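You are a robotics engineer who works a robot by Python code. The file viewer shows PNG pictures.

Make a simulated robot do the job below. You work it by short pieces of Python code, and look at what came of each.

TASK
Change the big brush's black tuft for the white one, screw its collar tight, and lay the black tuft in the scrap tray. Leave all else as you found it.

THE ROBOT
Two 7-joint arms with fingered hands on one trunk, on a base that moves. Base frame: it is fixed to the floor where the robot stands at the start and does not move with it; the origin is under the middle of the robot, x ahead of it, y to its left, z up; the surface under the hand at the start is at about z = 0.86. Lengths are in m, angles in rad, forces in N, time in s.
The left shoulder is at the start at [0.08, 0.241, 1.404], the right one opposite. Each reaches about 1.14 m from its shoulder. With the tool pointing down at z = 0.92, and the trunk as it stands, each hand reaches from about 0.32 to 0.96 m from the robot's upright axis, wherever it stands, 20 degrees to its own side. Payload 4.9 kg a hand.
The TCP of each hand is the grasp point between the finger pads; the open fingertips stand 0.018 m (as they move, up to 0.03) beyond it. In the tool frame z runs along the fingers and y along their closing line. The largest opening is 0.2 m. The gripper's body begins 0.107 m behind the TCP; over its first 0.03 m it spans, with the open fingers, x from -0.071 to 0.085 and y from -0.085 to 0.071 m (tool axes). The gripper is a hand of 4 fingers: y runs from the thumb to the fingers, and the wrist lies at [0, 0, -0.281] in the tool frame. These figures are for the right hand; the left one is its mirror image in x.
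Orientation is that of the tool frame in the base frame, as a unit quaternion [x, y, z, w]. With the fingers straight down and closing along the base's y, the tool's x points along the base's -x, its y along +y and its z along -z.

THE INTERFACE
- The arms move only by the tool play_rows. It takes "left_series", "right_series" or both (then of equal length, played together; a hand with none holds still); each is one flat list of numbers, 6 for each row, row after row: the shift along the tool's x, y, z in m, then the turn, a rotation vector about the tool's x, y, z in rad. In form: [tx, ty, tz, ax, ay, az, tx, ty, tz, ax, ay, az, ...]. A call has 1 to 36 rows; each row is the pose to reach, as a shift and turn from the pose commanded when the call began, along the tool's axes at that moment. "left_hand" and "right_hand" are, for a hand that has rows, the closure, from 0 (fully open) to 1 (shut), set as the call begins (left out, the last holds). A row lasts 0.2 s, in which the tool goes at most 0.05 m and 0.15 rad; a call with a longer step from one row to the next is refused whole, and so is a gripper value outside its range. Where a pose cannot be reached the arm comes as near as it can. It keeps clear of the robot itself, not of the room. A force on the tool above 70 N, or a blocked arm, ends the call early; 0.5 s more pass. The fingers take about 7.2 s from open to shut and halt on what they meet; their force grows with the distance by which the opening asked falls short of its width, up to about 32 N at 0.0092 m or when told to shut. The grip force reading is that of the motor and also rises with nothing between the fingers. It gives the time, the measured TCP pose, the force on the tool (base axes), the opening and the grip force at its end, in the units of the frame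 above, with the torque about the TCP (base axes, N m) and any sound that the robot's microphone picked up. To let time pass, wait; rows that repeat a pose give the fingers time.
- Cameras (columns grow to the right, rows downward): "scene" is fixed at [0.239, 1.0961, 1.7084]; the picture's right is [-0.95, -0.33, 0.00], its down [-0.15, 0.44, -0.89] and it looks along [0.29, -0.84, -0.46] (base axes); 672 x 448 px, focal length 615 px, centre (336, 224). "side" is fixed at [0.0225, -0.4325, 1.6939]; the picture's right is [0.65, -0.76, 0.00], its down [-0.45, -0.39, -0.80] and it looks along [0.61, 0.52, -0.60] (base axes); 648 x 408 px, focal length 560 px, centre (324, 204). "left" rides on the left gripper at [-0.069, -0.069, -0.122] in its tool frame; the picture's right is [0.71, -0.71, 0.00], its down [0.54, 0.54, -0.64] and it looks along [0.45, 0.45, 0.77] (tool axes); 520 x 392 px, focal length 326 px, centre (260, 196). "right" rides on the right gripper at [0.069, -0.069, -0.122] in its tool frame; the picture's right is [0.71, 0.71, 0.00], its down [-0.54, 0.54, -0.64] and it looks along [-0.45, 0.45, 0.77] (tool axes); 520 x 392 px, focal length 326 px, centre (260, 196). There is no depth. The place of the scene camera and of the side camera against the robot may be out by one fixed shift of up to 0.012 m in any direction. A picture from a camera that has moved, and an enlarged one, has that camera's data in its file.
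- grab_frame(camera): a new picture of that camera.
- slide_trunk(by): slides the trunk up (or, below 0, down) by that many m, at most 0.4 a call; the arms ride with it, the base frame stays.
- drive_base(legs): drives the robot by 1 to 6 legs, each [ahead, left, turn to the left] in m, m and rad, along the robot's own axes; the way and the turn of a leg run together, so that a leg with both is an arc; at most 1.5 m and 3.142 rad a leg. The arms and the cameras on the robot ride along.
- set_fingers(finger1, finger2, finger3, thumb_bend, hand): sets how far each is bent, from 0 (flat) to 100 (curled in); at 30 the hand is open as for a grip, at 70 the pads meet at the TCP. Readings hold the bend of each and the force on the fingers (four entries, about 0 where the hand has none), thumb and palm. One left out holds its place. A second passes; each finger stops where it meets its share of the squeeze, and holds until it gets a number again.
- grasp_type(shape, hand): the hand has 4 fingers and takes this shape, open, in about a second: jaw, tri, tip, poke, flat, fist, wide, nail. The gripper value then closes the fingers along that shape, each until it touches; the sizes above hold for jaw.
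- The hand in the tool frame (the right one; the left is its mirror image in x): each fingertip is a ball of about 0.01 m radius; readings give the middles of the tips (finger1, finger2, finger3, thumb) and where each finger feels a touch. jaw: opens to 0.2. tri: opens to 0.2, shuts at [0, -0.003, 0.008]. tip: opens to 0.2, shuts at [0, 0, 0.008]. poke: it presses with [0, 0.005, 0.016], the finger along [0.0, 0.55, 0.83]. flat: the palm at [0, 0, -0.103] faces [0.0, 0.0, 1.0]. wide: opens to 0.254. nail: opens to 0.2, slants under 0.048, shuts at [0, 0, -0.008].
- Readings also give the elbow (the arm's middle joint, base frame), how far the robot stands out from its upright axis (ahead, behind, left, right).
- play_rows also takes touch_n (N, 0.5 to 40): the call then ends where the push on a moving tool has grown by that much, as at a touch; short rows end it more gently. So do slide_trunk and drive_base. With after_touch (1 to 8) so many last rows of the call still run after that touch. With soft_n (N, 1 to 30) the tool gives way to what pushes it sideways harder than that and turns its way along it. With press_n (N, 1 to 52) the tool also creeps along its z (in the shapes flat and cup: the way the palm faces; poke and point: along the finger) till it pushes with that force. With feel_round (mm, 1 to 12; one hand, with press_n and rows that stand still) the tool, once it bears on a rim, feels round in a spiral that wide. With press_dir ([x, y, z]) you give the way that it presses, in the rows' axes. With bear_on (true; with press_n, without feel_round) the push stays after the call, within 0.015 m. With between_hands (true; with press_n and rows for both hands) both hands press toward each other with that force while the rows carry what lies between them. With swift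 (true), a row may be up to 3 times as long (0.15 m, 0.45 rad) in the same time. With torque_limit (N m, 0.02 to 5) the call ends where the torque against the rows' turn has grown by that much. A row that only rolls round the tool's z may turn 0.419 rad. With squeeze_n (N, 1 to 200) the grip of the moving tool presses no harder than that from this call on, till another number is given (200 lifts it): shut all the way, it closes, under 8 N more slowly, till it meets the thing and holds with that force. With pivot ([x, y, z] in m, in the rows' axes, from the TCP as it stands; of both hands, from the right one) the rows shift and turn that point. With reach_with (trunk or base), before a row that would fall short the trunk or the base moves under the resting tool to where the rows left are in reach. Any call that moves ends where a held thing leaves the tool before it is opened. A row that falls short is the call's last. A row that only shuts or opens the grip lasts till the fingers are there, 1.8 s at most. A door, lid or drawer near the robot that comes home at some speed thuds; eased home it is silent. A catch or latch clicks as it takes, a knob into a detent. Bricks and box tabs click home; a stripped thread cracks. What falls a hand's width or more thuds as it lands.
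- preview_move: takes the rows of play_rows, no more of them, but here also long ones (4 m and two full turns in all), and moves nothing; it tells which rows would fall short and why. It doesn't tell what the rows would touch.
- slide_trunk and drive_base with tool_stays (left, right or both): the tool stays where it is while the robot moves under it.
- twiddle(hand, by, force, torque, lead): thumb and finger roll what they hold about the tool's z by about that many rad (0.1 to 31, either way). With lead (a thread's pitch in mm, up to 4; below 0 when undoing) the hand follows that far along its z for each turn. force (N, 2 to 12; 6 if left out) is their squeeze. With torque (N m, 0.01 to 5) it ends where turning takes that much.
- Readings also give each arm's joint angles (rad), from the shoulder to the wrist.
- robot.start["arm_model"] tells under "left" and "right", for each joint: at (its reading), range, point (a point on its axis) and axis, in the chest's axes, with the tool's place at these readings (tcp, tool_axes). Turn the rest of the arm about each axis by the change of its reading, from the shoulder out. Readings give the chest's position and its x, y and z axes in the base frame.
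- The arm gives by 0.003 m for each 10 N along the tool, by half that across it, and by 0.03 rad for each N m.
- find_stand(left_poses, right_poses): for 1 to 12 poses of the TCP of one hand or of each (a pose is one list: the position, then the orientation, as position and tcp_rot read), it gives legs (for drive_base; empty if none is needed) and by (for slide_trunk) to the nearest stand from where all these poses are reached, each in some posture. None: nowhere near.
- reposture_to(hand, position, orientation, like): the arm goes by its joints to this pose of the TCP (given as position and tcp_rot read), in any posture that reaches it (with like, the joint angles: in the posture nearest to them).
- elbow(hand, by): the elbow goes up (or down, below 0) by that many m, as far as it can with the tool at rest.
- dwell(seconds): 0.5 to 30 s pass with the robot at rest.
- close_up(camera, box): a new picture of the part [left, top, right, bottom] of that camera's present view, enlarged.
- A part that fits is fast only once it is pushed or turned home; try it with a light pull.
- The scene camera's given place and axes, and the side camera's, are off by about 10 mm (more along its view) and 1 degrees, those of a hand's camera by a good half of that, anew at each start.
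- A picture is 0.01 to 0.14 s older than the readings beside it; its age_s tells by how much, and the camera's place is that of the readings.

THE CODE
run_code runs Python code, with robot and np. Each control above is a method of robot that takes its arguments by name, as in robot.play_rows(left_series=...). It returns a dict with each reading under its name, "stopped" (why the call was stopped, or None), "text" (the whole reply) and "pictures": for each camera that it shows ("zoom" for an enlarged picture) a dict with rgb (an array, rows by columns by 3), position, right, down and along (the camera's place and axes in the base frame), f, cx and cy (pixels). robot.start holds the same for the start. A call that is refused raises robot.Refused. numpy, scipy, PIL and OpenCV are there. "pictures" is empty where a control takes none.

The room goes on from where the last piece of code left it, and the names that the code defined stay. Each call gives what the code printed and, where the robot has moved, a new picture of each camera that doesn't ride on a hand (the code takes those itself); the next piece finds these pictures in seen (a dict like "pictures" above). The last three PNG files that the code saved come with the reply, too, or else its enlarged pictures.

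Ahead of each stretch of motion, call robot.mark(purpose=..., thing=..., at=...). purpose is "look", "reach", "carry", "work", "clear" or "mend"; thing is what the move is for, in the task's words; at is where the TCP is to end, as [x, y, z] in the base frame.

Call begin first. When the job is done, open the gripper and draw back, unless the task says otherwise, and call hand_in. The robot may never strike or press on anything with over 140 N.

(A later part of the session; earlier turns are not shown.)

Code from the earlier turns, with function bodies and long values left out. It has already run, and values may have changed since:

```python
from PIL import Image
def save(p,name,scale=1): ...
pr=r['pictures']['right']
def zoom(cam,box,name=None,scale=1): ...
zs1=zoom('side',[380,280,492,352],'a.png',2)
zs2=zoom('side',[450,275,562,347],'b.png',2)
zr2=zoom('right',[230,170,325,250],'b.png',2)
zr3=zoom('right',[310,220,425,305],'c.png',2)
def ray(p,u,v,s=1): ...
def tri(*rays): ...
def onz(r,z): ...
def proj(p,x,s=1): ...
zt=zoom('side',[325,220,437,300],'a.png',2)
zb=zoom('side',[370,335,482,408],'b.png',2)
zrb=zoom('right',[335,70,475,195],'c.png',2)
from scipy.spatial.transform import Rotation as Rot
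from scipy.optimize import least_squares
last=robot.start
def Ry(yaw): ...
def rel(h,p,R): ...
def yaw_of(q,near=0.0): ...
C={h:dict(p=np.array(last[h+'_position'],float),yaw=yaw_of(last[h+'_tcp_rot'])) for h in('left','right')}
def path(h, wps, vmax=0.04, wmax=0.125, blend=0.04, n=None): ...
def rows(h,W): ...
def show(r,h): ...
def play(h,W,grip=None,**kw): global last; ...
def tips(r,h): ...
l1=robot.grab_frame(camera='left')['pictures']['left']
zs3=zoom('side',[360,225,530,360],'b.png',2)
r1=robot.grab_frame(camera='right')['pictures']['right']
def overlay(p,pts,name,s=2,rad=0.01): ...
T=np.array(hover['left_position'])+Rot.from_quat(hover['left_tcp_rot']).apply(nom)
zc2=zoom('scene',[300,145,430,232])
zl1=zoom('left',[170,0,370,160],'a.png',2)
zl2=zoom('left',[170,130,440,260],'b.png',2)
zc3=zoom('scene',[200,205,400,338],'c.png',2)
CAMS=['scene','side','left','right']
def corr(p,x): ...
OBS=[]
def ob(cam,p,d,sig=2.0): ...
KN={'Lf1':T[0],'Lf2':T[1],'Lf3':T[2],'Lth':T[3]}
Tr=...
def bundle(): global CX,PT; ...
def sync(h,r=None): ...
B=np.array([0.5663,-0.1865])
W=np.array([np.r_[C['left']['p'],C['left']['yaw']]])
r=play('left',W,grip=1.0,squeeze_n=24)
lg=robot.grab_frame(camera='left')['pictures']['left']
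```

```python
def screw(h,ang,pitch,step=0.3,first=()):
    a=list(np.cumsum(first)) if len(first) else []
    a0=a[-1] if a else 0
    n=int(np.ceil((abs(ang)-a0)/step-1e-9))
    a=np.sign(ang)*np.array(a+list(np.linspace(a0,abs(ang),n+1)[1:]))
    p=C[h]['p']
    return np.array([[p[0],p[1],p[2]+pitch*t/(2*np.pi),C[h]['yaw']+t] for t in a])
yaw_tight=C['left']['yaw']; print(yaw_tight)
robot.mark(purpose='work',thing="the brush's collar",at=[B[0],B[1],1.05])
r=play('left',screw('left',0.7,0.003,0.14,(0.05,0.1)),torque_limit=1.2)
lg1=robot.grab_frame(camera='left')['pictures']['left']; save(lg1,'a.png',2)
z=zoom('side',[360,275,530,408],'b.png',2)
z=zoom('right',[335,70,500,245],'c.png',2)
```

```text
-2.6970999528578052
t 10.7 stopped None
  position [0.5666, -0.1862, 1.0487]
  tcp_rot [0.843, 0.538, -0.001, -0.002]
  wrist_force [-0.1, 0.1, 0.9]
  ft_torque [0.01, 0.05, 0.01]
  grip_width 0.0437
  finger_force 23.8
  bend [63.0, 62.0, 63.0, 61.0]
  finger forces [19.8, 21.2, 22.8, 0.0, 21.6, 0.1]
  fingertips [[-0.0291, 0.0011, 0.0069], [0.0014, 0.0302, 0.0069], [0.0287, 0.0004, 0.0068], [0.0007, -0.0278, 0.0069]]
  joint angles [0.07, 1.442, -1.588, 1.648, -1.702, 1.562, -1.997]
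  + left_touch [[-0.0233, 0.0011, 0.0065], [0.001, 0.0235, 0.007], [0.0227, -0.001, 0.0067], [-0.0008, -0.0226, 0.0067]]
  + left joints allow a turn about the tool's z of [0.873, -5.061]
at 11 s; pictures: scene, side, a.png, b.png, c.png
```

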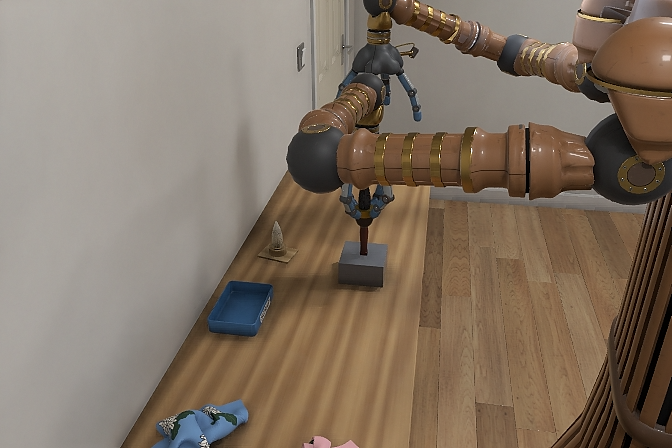

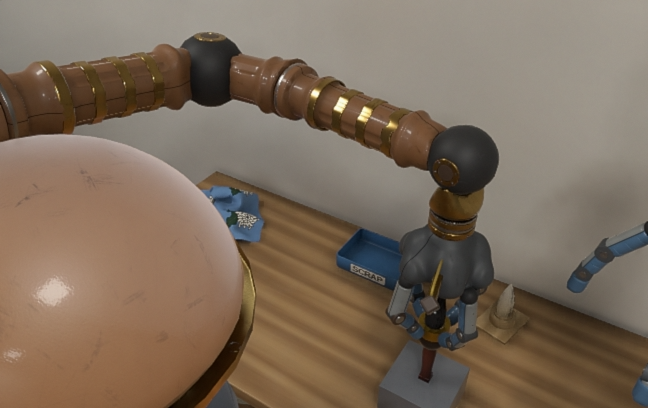

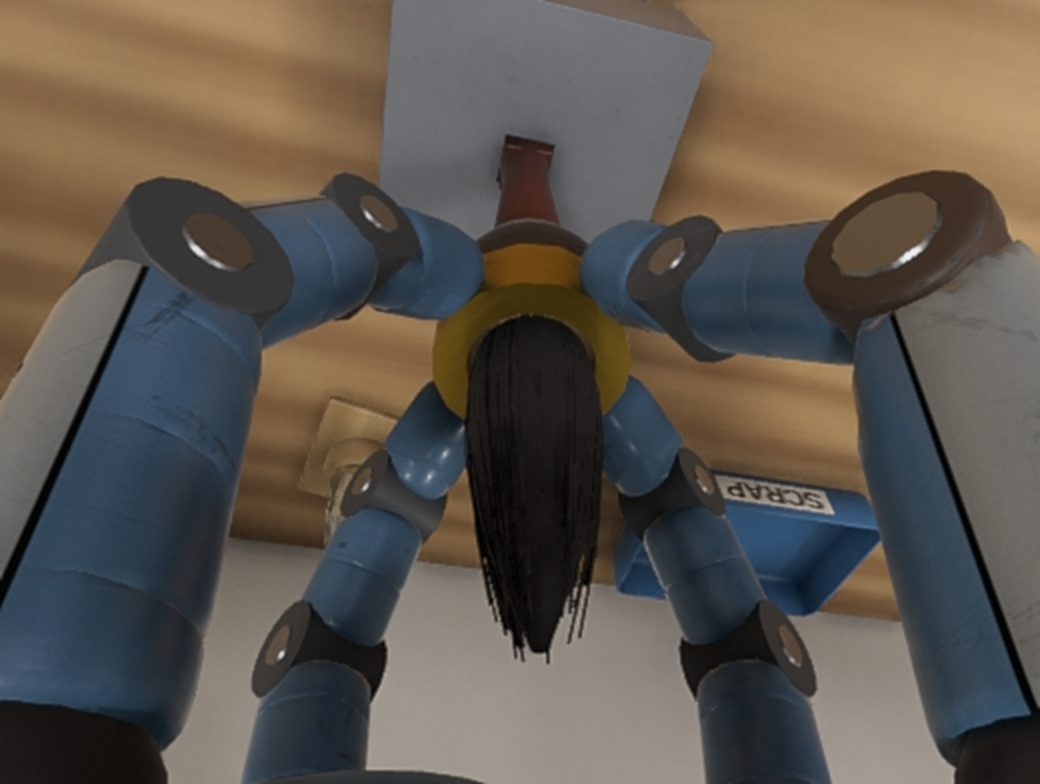

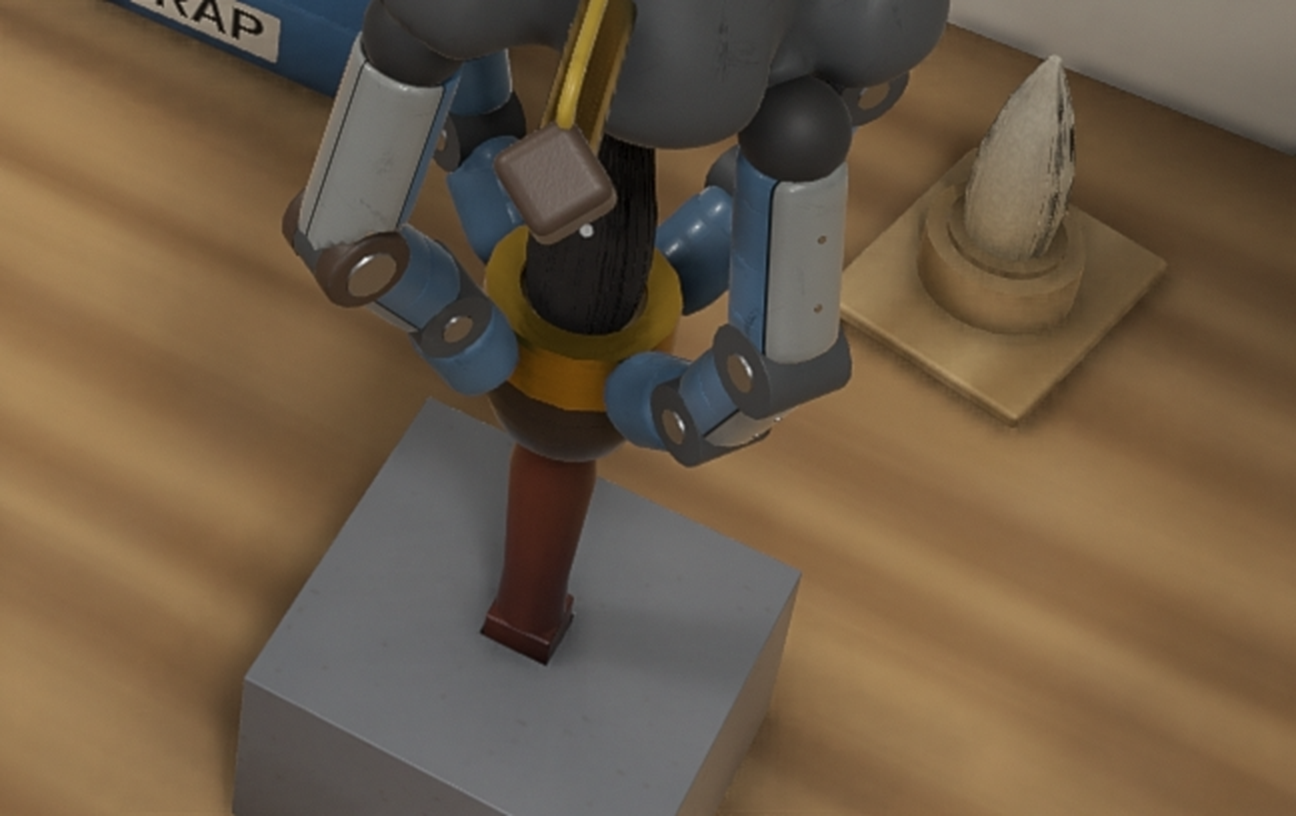

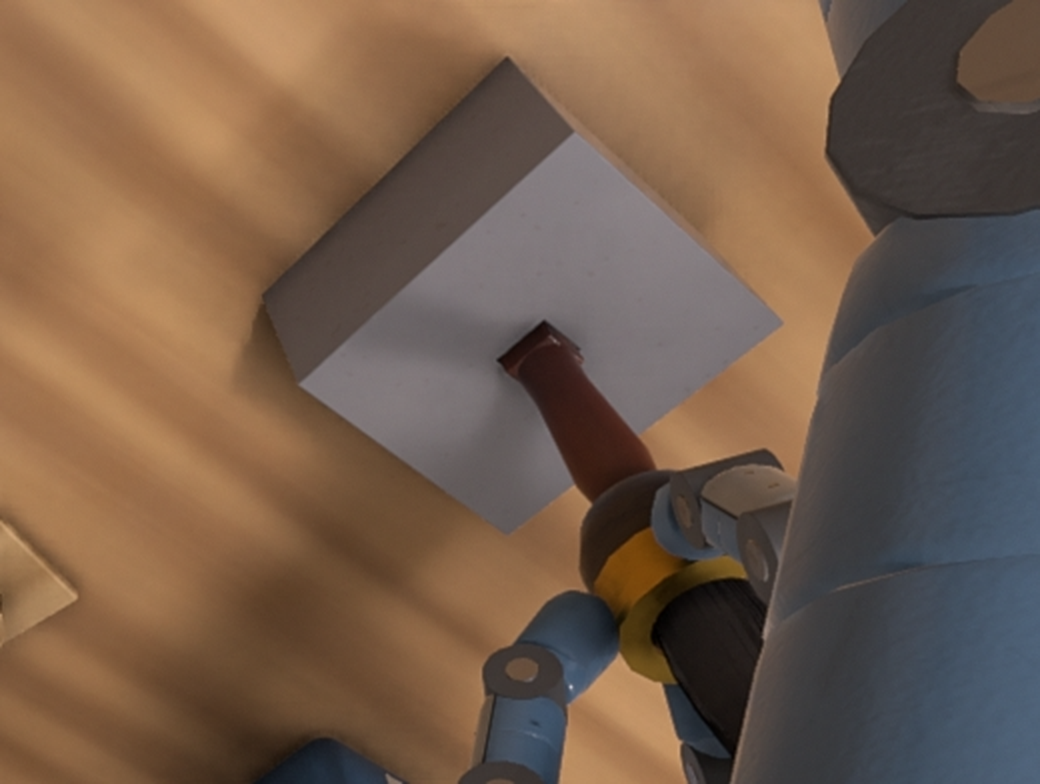

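```python
W=screw('left',4.9,0.0035,0.36,(0.15,))
pv=robot.preview_move(left_series=rows('left',W)); print(pv['text'])
if 'every row is in reach' in pv['text']:
    try:
        r=play('left',W,torque_limit=0.8)
        lg2=robot.grab_frame(camera='left')['pictures']['left']; save(lg2,'a.png',2)
        z=zoom('side',[360,275,530,408],'b.png',2)
        z=zoom('scene',[305,180,425,262],'c.png',2)
    except robot.Refused as e: print('refused',e)
```

```text
every row is in reach
left fingertips at the last pose, as now bent (base frame): [[0.539, -0.18, 1.045], [0.561, -0.215, 1.045], [0.596, -0.193, 1.045], [0.574, -0.158, 1.045]]
t 14.3 stopped None
  position [0.5664, -0.1866, 1.0531]
  tcp_rot [0.993, -0.12, 0.0, -0.001]
  wrist_force [0.4, 0.7, -2.1]
  ft_torque [0.03, -0.04, -0.01]
  grip_width 0.0438
  finger_force 23.7
  bend [63.0, 62.0, 63.0, 61.0]
  finger forces [20.4, 21.7, 21.7, 0.0, 21.8, 0.0]
  fingertips [[-0.0295, -0.0005, 0.0075], [0.0009, 0.0296, 0.0076], [0.0287, 0.0004, 0.0068], [0.0007, -0.0278, 0.0069]]
  joint angles [0.017, 1.126, -1.244, 1.651, -2.019, 1.897, 2.813]
  + left_touch [[-0.0231, -0.0001, 0.0075], [0.0004, 0.0243, 0.007], [0.0227, 0.0, 0.0069], [-0.0004, -0.0217, 0.0064]]
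  + left joints allow a turn about the tool's z of [5.76, -0.175]
at 14 s; pictures: scene, side, a.png, b.png, c.png
```

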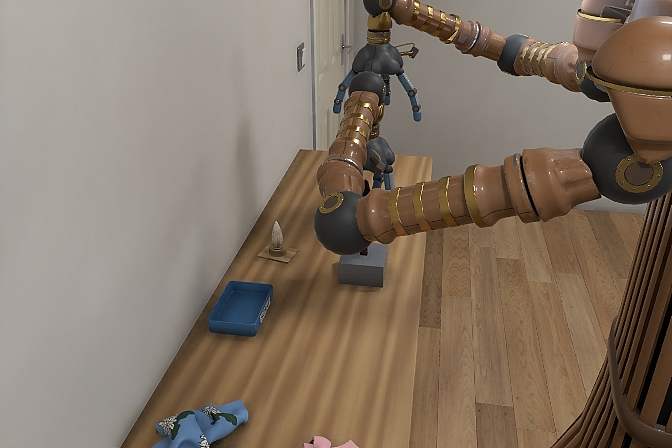

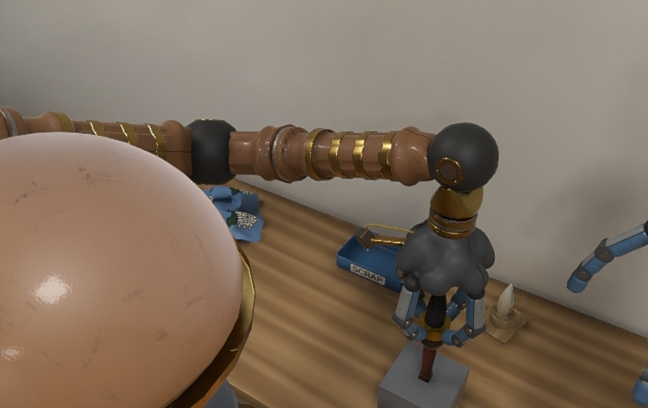

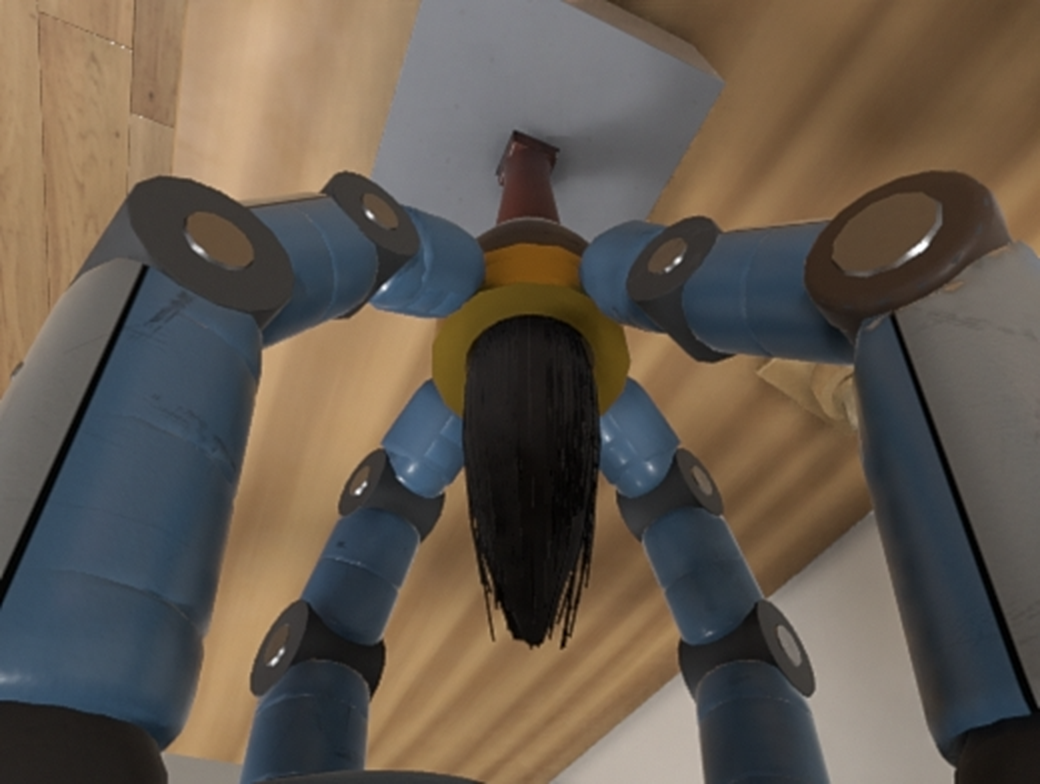

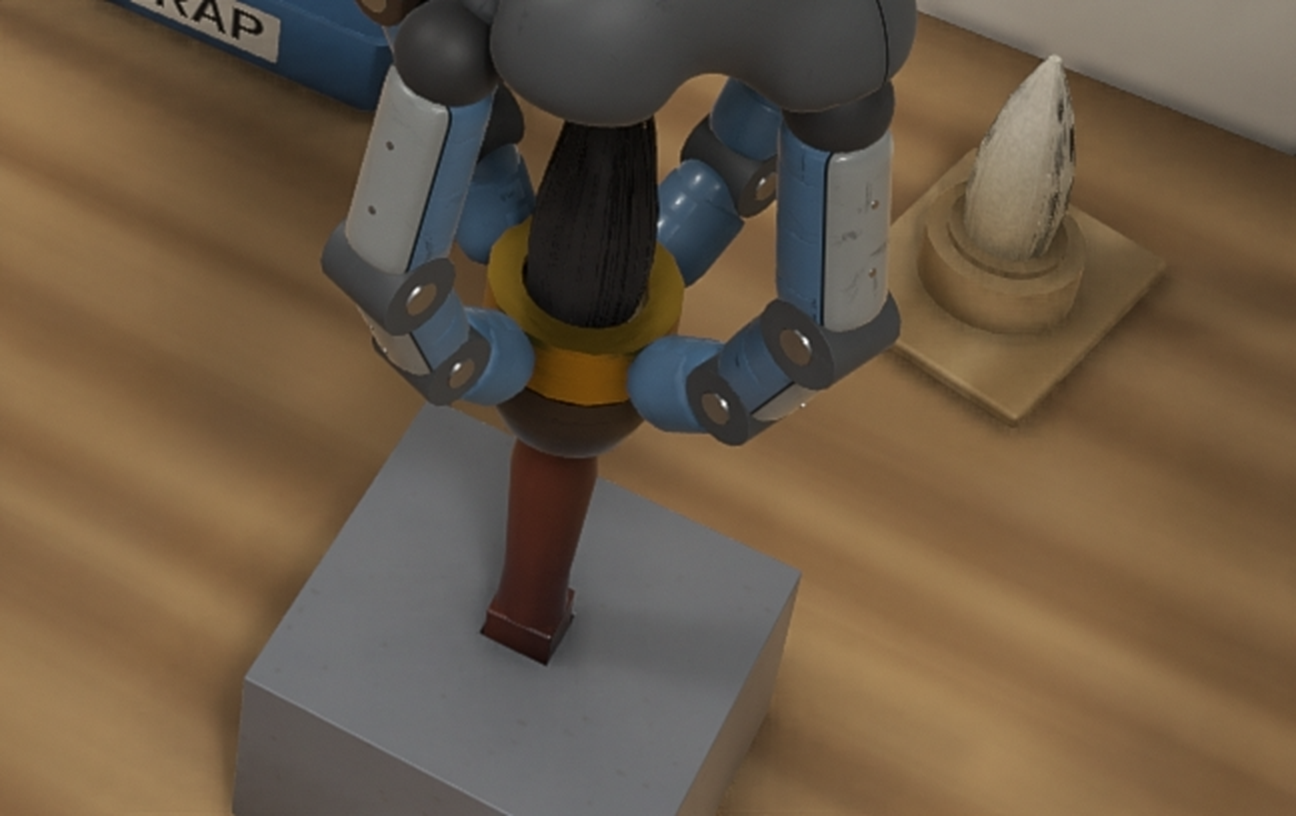

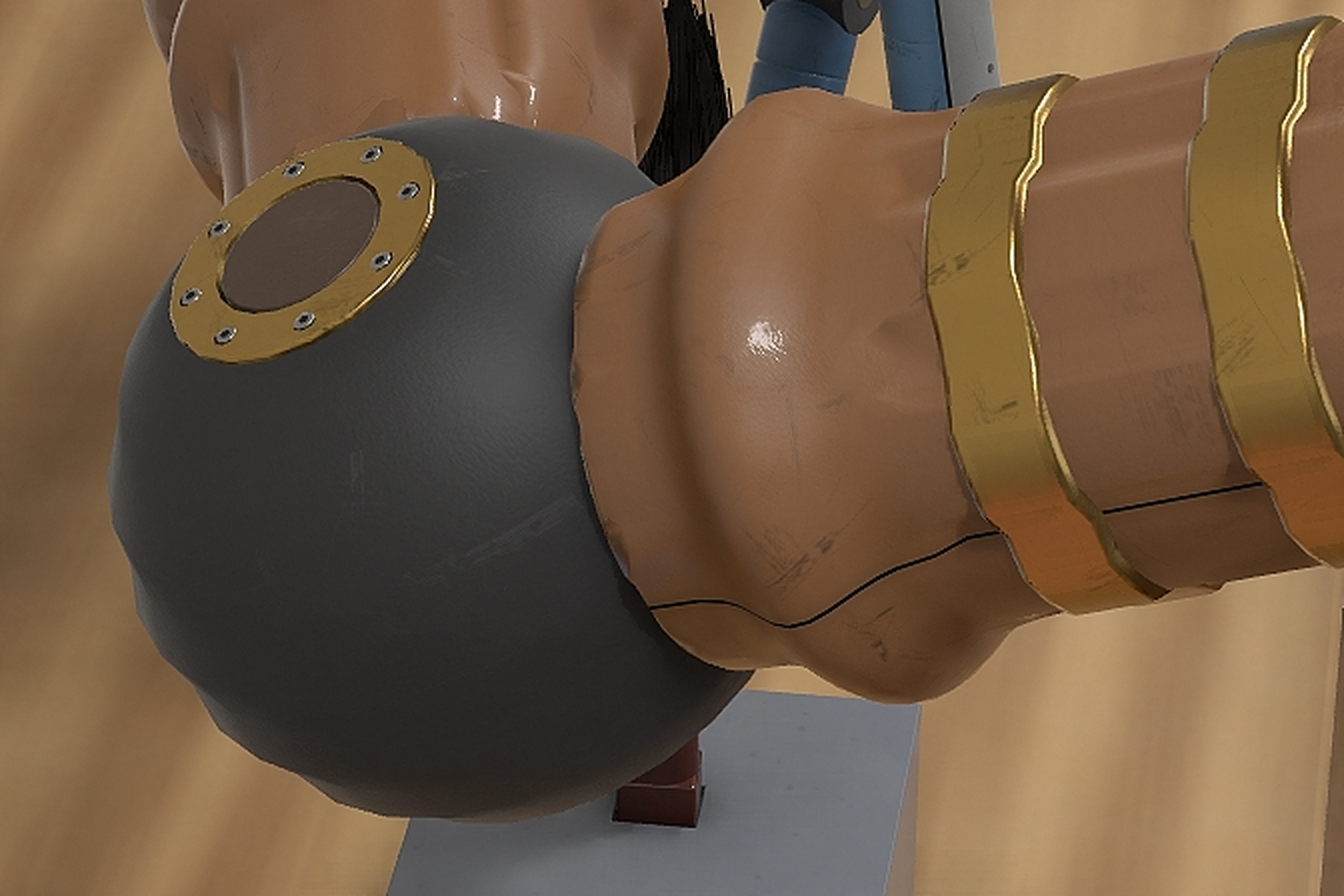

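```python
zb2=zoom('side',[370,335,482,408])
a=np.asarray(zb['rgb'])[0:300,220:470];b=np.asarray(zb2['rgb'])[0:300,220:470]
Image.fromarray(np.hstack([a,b]).astype(np.uint8)).resize((1500,900),Image.LANCZOS).save('a.png')
z=zoom('right',[380,135,500,245],'b.png',2)
z=zoom('left',[200,50,330,220],'c.png',2)
q=corr(zb,CX['side']);print(proj(q,[0.558,-0.197,0.927],3),proj(q,[0.558,-0.197,0.928],3))
print(last['text'])
```

```text
[1019.69188264  767.59322763] [1020.8348806   761.07810293]
clock: 14.3
left_position: [0.5664, -0.1866, 1.0531]
left_tcp_rot: [0.993, -0.12, 0.0, -0.001]
left_wrist_force: [0.4, 0.7, -2.1]
left_ft_torque: [0.03, -0.04, -0.01]
left_grip_width: 0.0438
left_finger_force: 23.7
left_shape: jaw
left_bend: [63.0, 62.0, 63.0, 61.0]
left_finger forces: [20.4, 21.7, 21.7, 0.0, 21.8, 0.0]
left_fingertips: [[-0.0295, -0.0005, 0.0075], [0.0009, 0.0296, 0.0076], [0.0287, 0.0004, 0.0068], [0.0007, -0.0278, 0.0069]]
left_touch: [[-0.0231, -0.0001, 0.0075], [0.0004, 0.0243, 0.007], [0.0227, 0.0, 0.0069], [-0.0004, -0.0217, 0.0064]]
left_joint angles: [0.017, 1.126, -1.244, 1.651, -2.019, 1.897, 2.813]
left_elbow: [0.4902, 0.2092, 1.2175]
right_position: [0.6116, -0.453, 1.2018]
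right_tcp_rot: [0.0, 1.0, 0.0, -0.002]
right_wrist_force: [0.7, -0.9, 0.1]
right_ft_torque: [-0.04, 0.03, 0.0]
right_grip_width: 0.1997
right_finger_force: 0.1
right_shape: jaw
right_bend: [30.0, 30.0, 30.0, 30.0]
right_finger forces: [0.1, 0.0, 0.0, 0.0, 0.1, 0.0]
right_fingertips: [[0.1094, -0.0006, 0.0085], [-0.0007, 0.1089, 0.0079], [-0.1092, 0.0004, 0.0081], [-0.0004, -0.11, 0.0088]]
right_joint angles: [1.211, 1.382, -1.216, 1.894, 1.491, -1.963, -0.941]
right_elbow: [0.27, -0.6396, 1.3294]
left joints allow a turn about the tool's z of: [5.76, -0.175]
trunk travel left (down, up): [-0.417, 0.423]
robot x, y, heading: [0.0006, 0.0023, 0.005]
stands out: [0.731, 0.3, 0.317, 0.733]
chest position: [0.0066, -0.0038, 1.3999]
chest axes: [[1.0, 0.0001, -0.0046], [-0.0001, 1.0, 0.0026], [0.0046, -0.0026, 1.0]]
at 14 s; pictures: a.png, b.png, c.png
```

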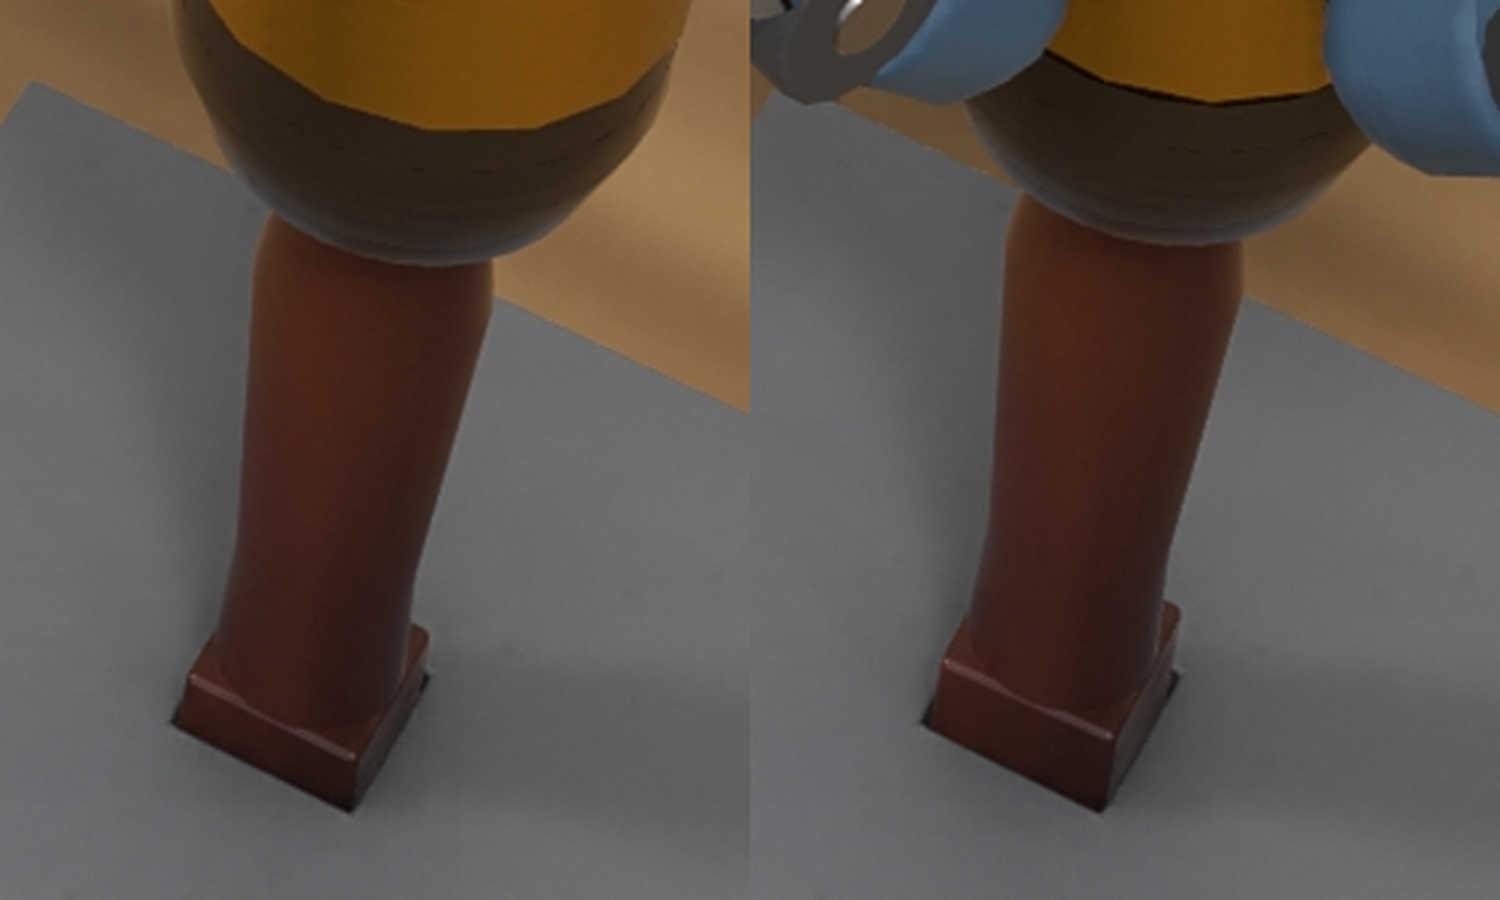

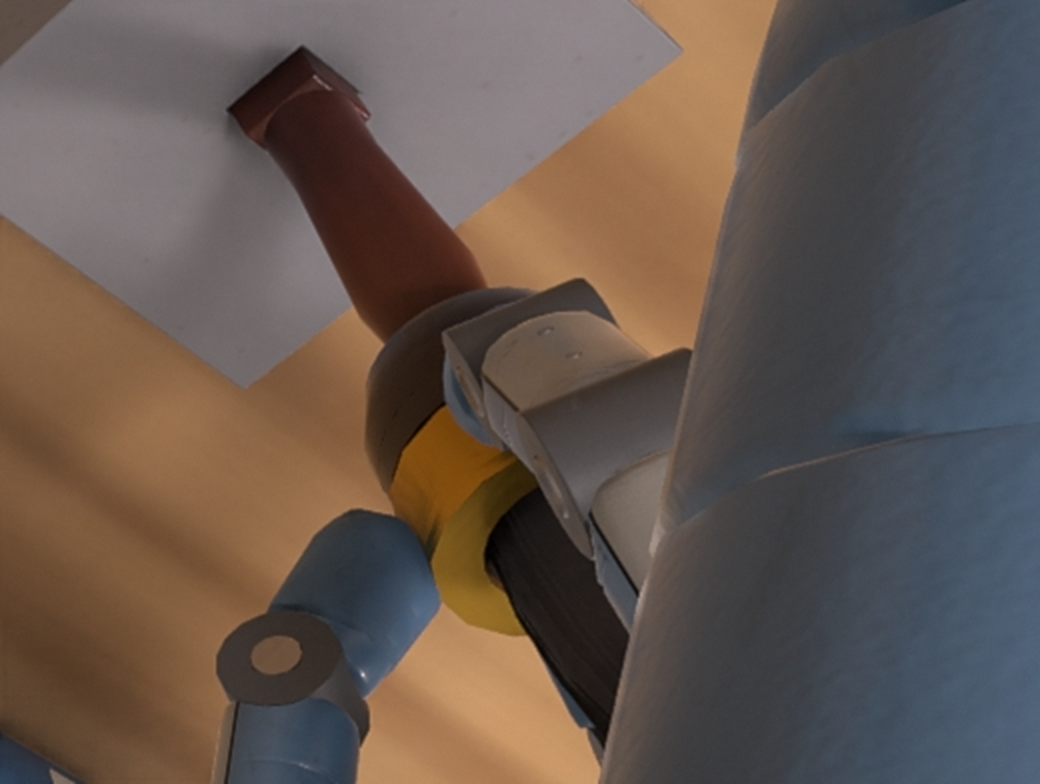

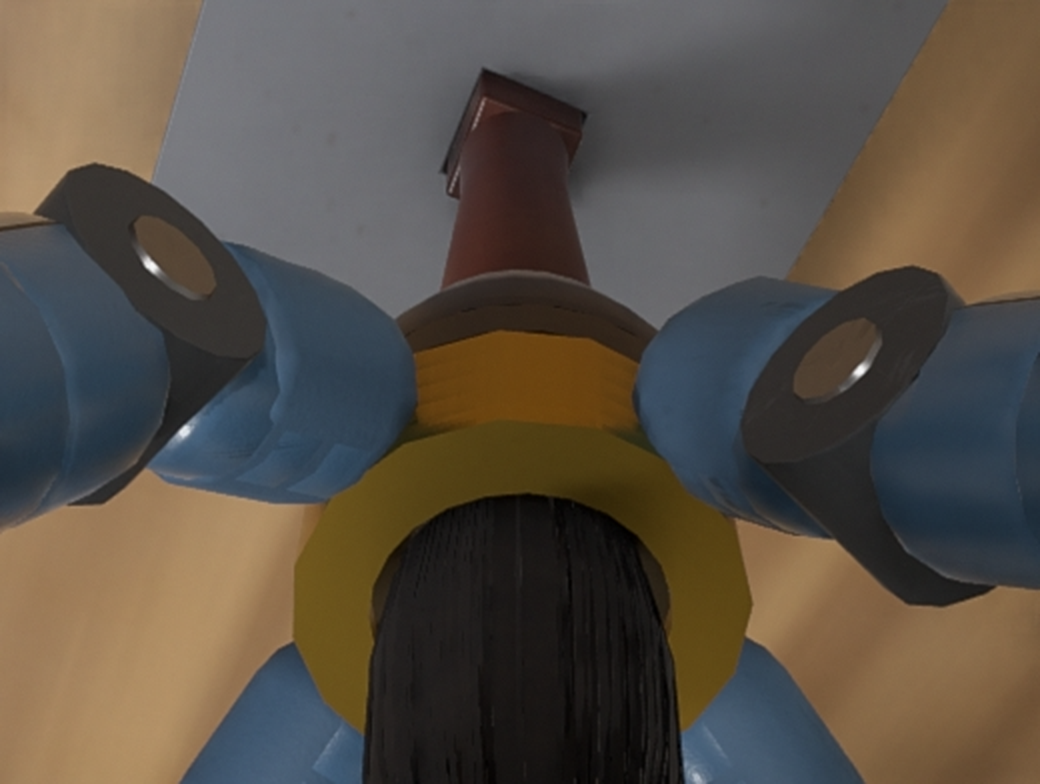

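```python
def still(h,n=1): return np.array([np.r_[C[h]['p'],C[h]['yaw']]]*n)
def dz(h,d,n): return np.array([np.r_[C[h]['p']+[0,0,d*(i+1)/n],C[h]['yaw']] for i in range(n)])
def brief(r,h):
    print('t',r['clock'],'stop',r['stopped'],'pos',r[h+'_position'],'yaw',round(yaw_of(r[h+'_tcp_rot'],C[h]['yaw']),3),'q',r[h+'_tcp_rot'],'F',r[h+'_wrist_force'],'T',r[h+'_ft_torque'],'w',r[h+'_grip_width'],'ff',r[h+'_finger forces'],'j',r[h+'_joint angles'])
    for k in r:
        if k not in robot.start: print('   +',k,r[k])
show=brief
sync('left')
robot.mark(purpose='work',thing="the brush's collar",at=[B[0],B[1],1.05])
r=play('left',dz('left',-0.003,1))
r=play('left',still('left'),grip=0.70)
r=play('left',screw('left',-5.6,0.0,0.41,(0.2,)))
```

```text
t 14.8 stop None pos [0.5684, -0.1836, 1.0486] yaw 2.897 q [0.993, -0.122, 0.001, -0.001] F [0.3, 0.3, -1.9] T [-0.01, -0.03, 0.01] w 0.0438 ff [20.6, 21.9, 21.6, 0.1, 21.6, 0.0] j [0.024, 1.141, -1.267, 1.651, -2.002, 1.878, 2.817]
   + left_touch [[-0.0223, 0.0004, 0.0074], [0.0005, 0.024, 0.0072], [0.0235, 0.0006, 0.0077], [0.0001, -0.0222, 0.0071]]
   + left joints allow a turn about the tool's z of [5.76, -0.175]
t 16.6 stop None pos [0.5684, -0.184, 1.0483] yaw 2.897 q [0.993, -0.122, 0.0, 0.0] F [0.3, 0.6, 0.0] T [-0.02, -0.02, -0.03] w 0.0596 ff [0.0, 0.0, 0.0, 0.0, 0.1, 0.1] j [0.024, 1.141, -1.267, 1.648, -2.0, 1.876, 2.817]
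   + left_mean force [-0.05, -0.2, -0.5]
   + right_mean force [0.03, -0.13, -0.15]
   + left joints allow a turn about the tool's z of [5.76, -0.175]
t 20.2 stop None pos [0.5674, -0.1861, 1.0485] yaw -2.706 q [0.976, 0.216, -0.002, 0.001] F [0.3, -0.8, 0.1] T [0.0, -0.05, -0.04] w 0.0596 ff [0.0, 0.1, 0.0, 0.0, 0.0, 0.1] j [0.07, 1.484, -1.632, 1.653, -1.665, 1.511, -2.69]
   + left joints allow a turn about the tool's z of [0.175, -5.76]
at 20 s; pictures: scene, side
```

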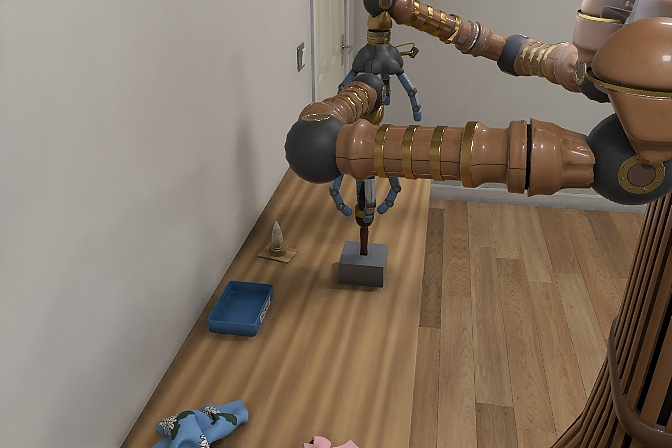

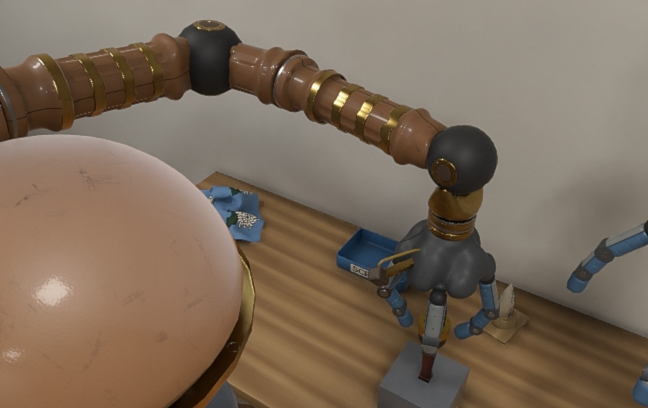

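```python
def footcmp(name='a.png'):
    z=zoom('side',[370,335,482,408])
    a=np.asarray(zb['rgb'])[0:300,220:470];b=np.asarray(z['rgb'])[0:300,220:470]
    Image.fromarray(np.hstack([a,b]).astype(np.uint8)).resize((1500,900),Image.LANCZOS).save(name)
r=play('left',still('left'),grip=1.0,squeeze_n=16)
r=play('left',screw('left',5.6,0.002,0.39,(0.15,)),torque_limit=0.8)
footcmp()
z=zoom('left',[200,50,330,220],'c.png',2)
```

```text
t 22.3 stop None pos [0.5679, -0.1847, 1.0481] yaw -2.702 q [0.976, 0.218, -0.001, 0.002] F [0.5, -0.2, 1.0] T [0.02, -0.02, -0.01] w 0.0424 ff [12.9, 12.9, 14.4, 0.0, 12.6, 0.0] j [0.072, 1.485, -1.632, 1.656, -1.667, 1.511, -2.683]
   + left_mean force [0.19, 0.18, 0.16]
   + left_touch [[-0.0238, 0.0006, 0.0074], [0.0018, 0.0261, 0.0072], [0.0226, -0.0005, 0.0083], [-0.0011, -0.0223, 0.0068]]
   + right_mean force [0.02, 0.35, -0.01]
   + left joints allow a turn about the tool's z of [0.175, -5.76]
t 26.0 stop None pos [0.5671, -0.1848, 1.0495] yaw 2.909 q [0.993, -0.116, -0.002, 0.0] F [1.6, -0.2, -3.0] T [-0.04, -0.04, -0.03] w 0.0424 ff [12.9, 13.3, 15.0, 0.1, 12.8, 0.0] j [0.045, 1.206, -1.34, 1.651, -1.929, 1.812, 2.854]
   + left_touch [[-0.0239, 0.0017, 0.0065], [0.0015, 0.025, 0.0072], [0.0226, 0.0004, 0.0078], [-0.0007, -0.0221, 0.0071]]
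   + left joints allow a turn about the tool's z of [5.76, -0.175]
at 26 s; pictures: scene, side, a.png, c.png
```

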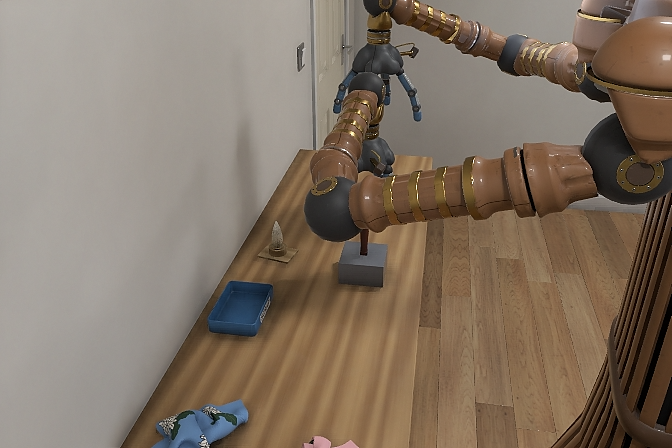

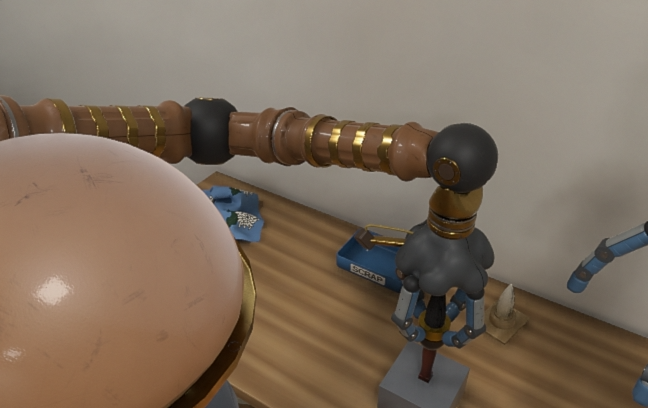

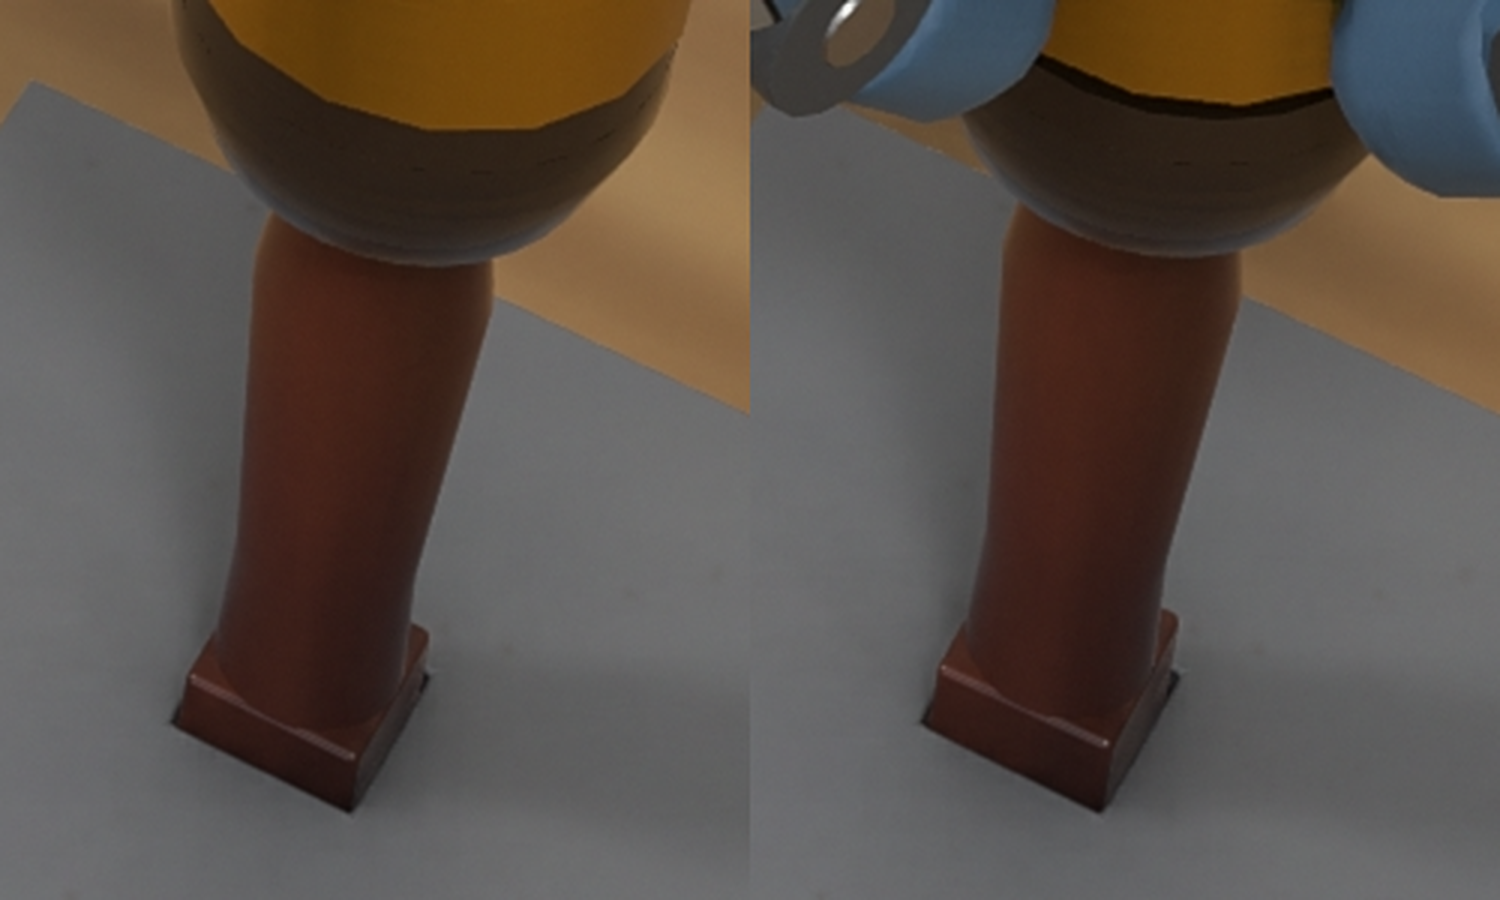

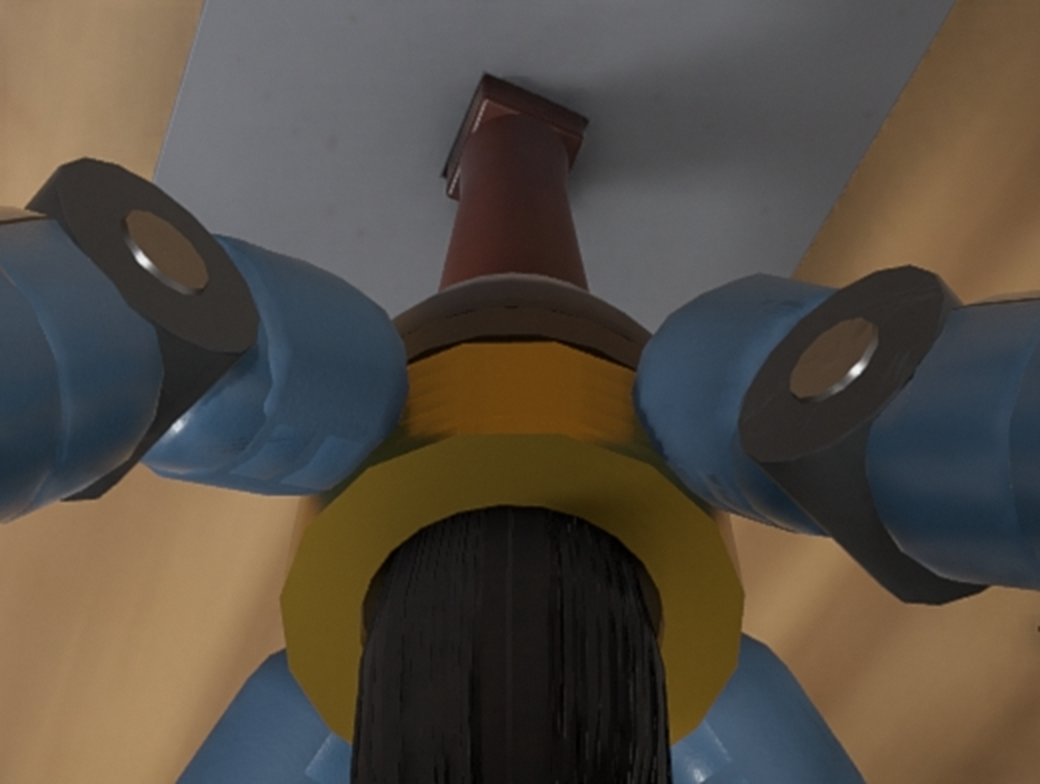

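```python
r=play('left',still('left'),grip=0.71)
r=play('left',screw('left',-5.6,0.0,0.41,(0.2,)))
r=play('left',still('left'),grip=1.0,squeeze_n=16)
r=play('left',screw('left',5.6,0.0018,0.39,(0.15,)),torque_limit=0.8)
footcmp()
z=zoom('left',[200,50,330,220],'c.png',2)
```

```text
t 27.7 stop None pos [0.5666, -0.1846, 1.0496] yaw 2.901 q [0.993, -0.12, -0.003, 0.0] F [0.0, 0.2, 0.0] T [-0.03, 0.02, -0.03] w 0.0579 ff [0.0, 0.0, 0.1, 0.0, 0.1, 0.0] j [0.045, 1.206, -1.34, 1.651, -1.927, 1.812, 2.85]
   + left_mean force [-0.02, -0.01, -0.71]
   + right_mean force [0.0, -0.09, -0.17]
   + left joints allow a turn about the tool's z of [5.76, -0.175]
t 31.3 stop None pos [0.5679, -0.1854, 1.0509] yaw -2.702 q [0.976, 0.218, 0.0, 0.0] F [0.5, -0.7, 0.1] T [0.01, 0.0, -0.02] w 0.0579 ff [0.0, 0.0, 0.1, 0.1, 0.0, 0.1] j [0.07, 1.492, -1.637, 1.655, -1.658, 1.51, -2.683]
   + left joints allow a turn about the tool's z of [0.175, -5.76]
t 32.5 stop None pos [0.568, -0.186, 1.0505] yaw -2.7 q [0.976, 0.219, 0.0, -0.001] F [-0.1, 0.7, 0.1] T [-0.01, -0.01, -0.03] w 0.0444 ff [11.4, 11.4, 11.3, 0.1, 11.1, 0.1] j [0.068, 1.492, -1.637, 1.649, -1.658, 1.51, -2.684]
   + left_mean force [0.15, 0.0, 0.23]
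   + left_touch [[-0.0235, -0.0015, 0.0072], [-0.0013, 0.0229, 0.0072], [0.0223, 0.0013, 0.0071], [0.0015, -0.0232, 0.0071]]
   + right_mean force [0.18, -0.07, -0.24]
   + left joints allow a turn about the tool's z of [0.175, -5.76]
t 36.2 stop None pos [0.5676, -0.1856, 1.0513] yaw 2.901 q [0.993, -0.12, 0.0, -0.001] F [0.8, -0.3, -0.2] T [-0.01, -0.07, -0.04] w 0.0447 ff [12.9, 13.6, 13.9, 0.0, 13.3, 0.0] j [0.047, 1.216, -1.351, 1.655, -1.92, 1.803, 2.857]
   + left_touch [[-0.0243, -0.001, 0.0063], [-0.0007, 0.0232, 0.0071], [0.0219, 0.0016, 0.0071], [0.0008, -0.0223, 0.0065]]
   + left joints allow a turn about the tool's z of [5.76, -0.175]
at 36 s; pictures: scene, side, a.png, c.png
```

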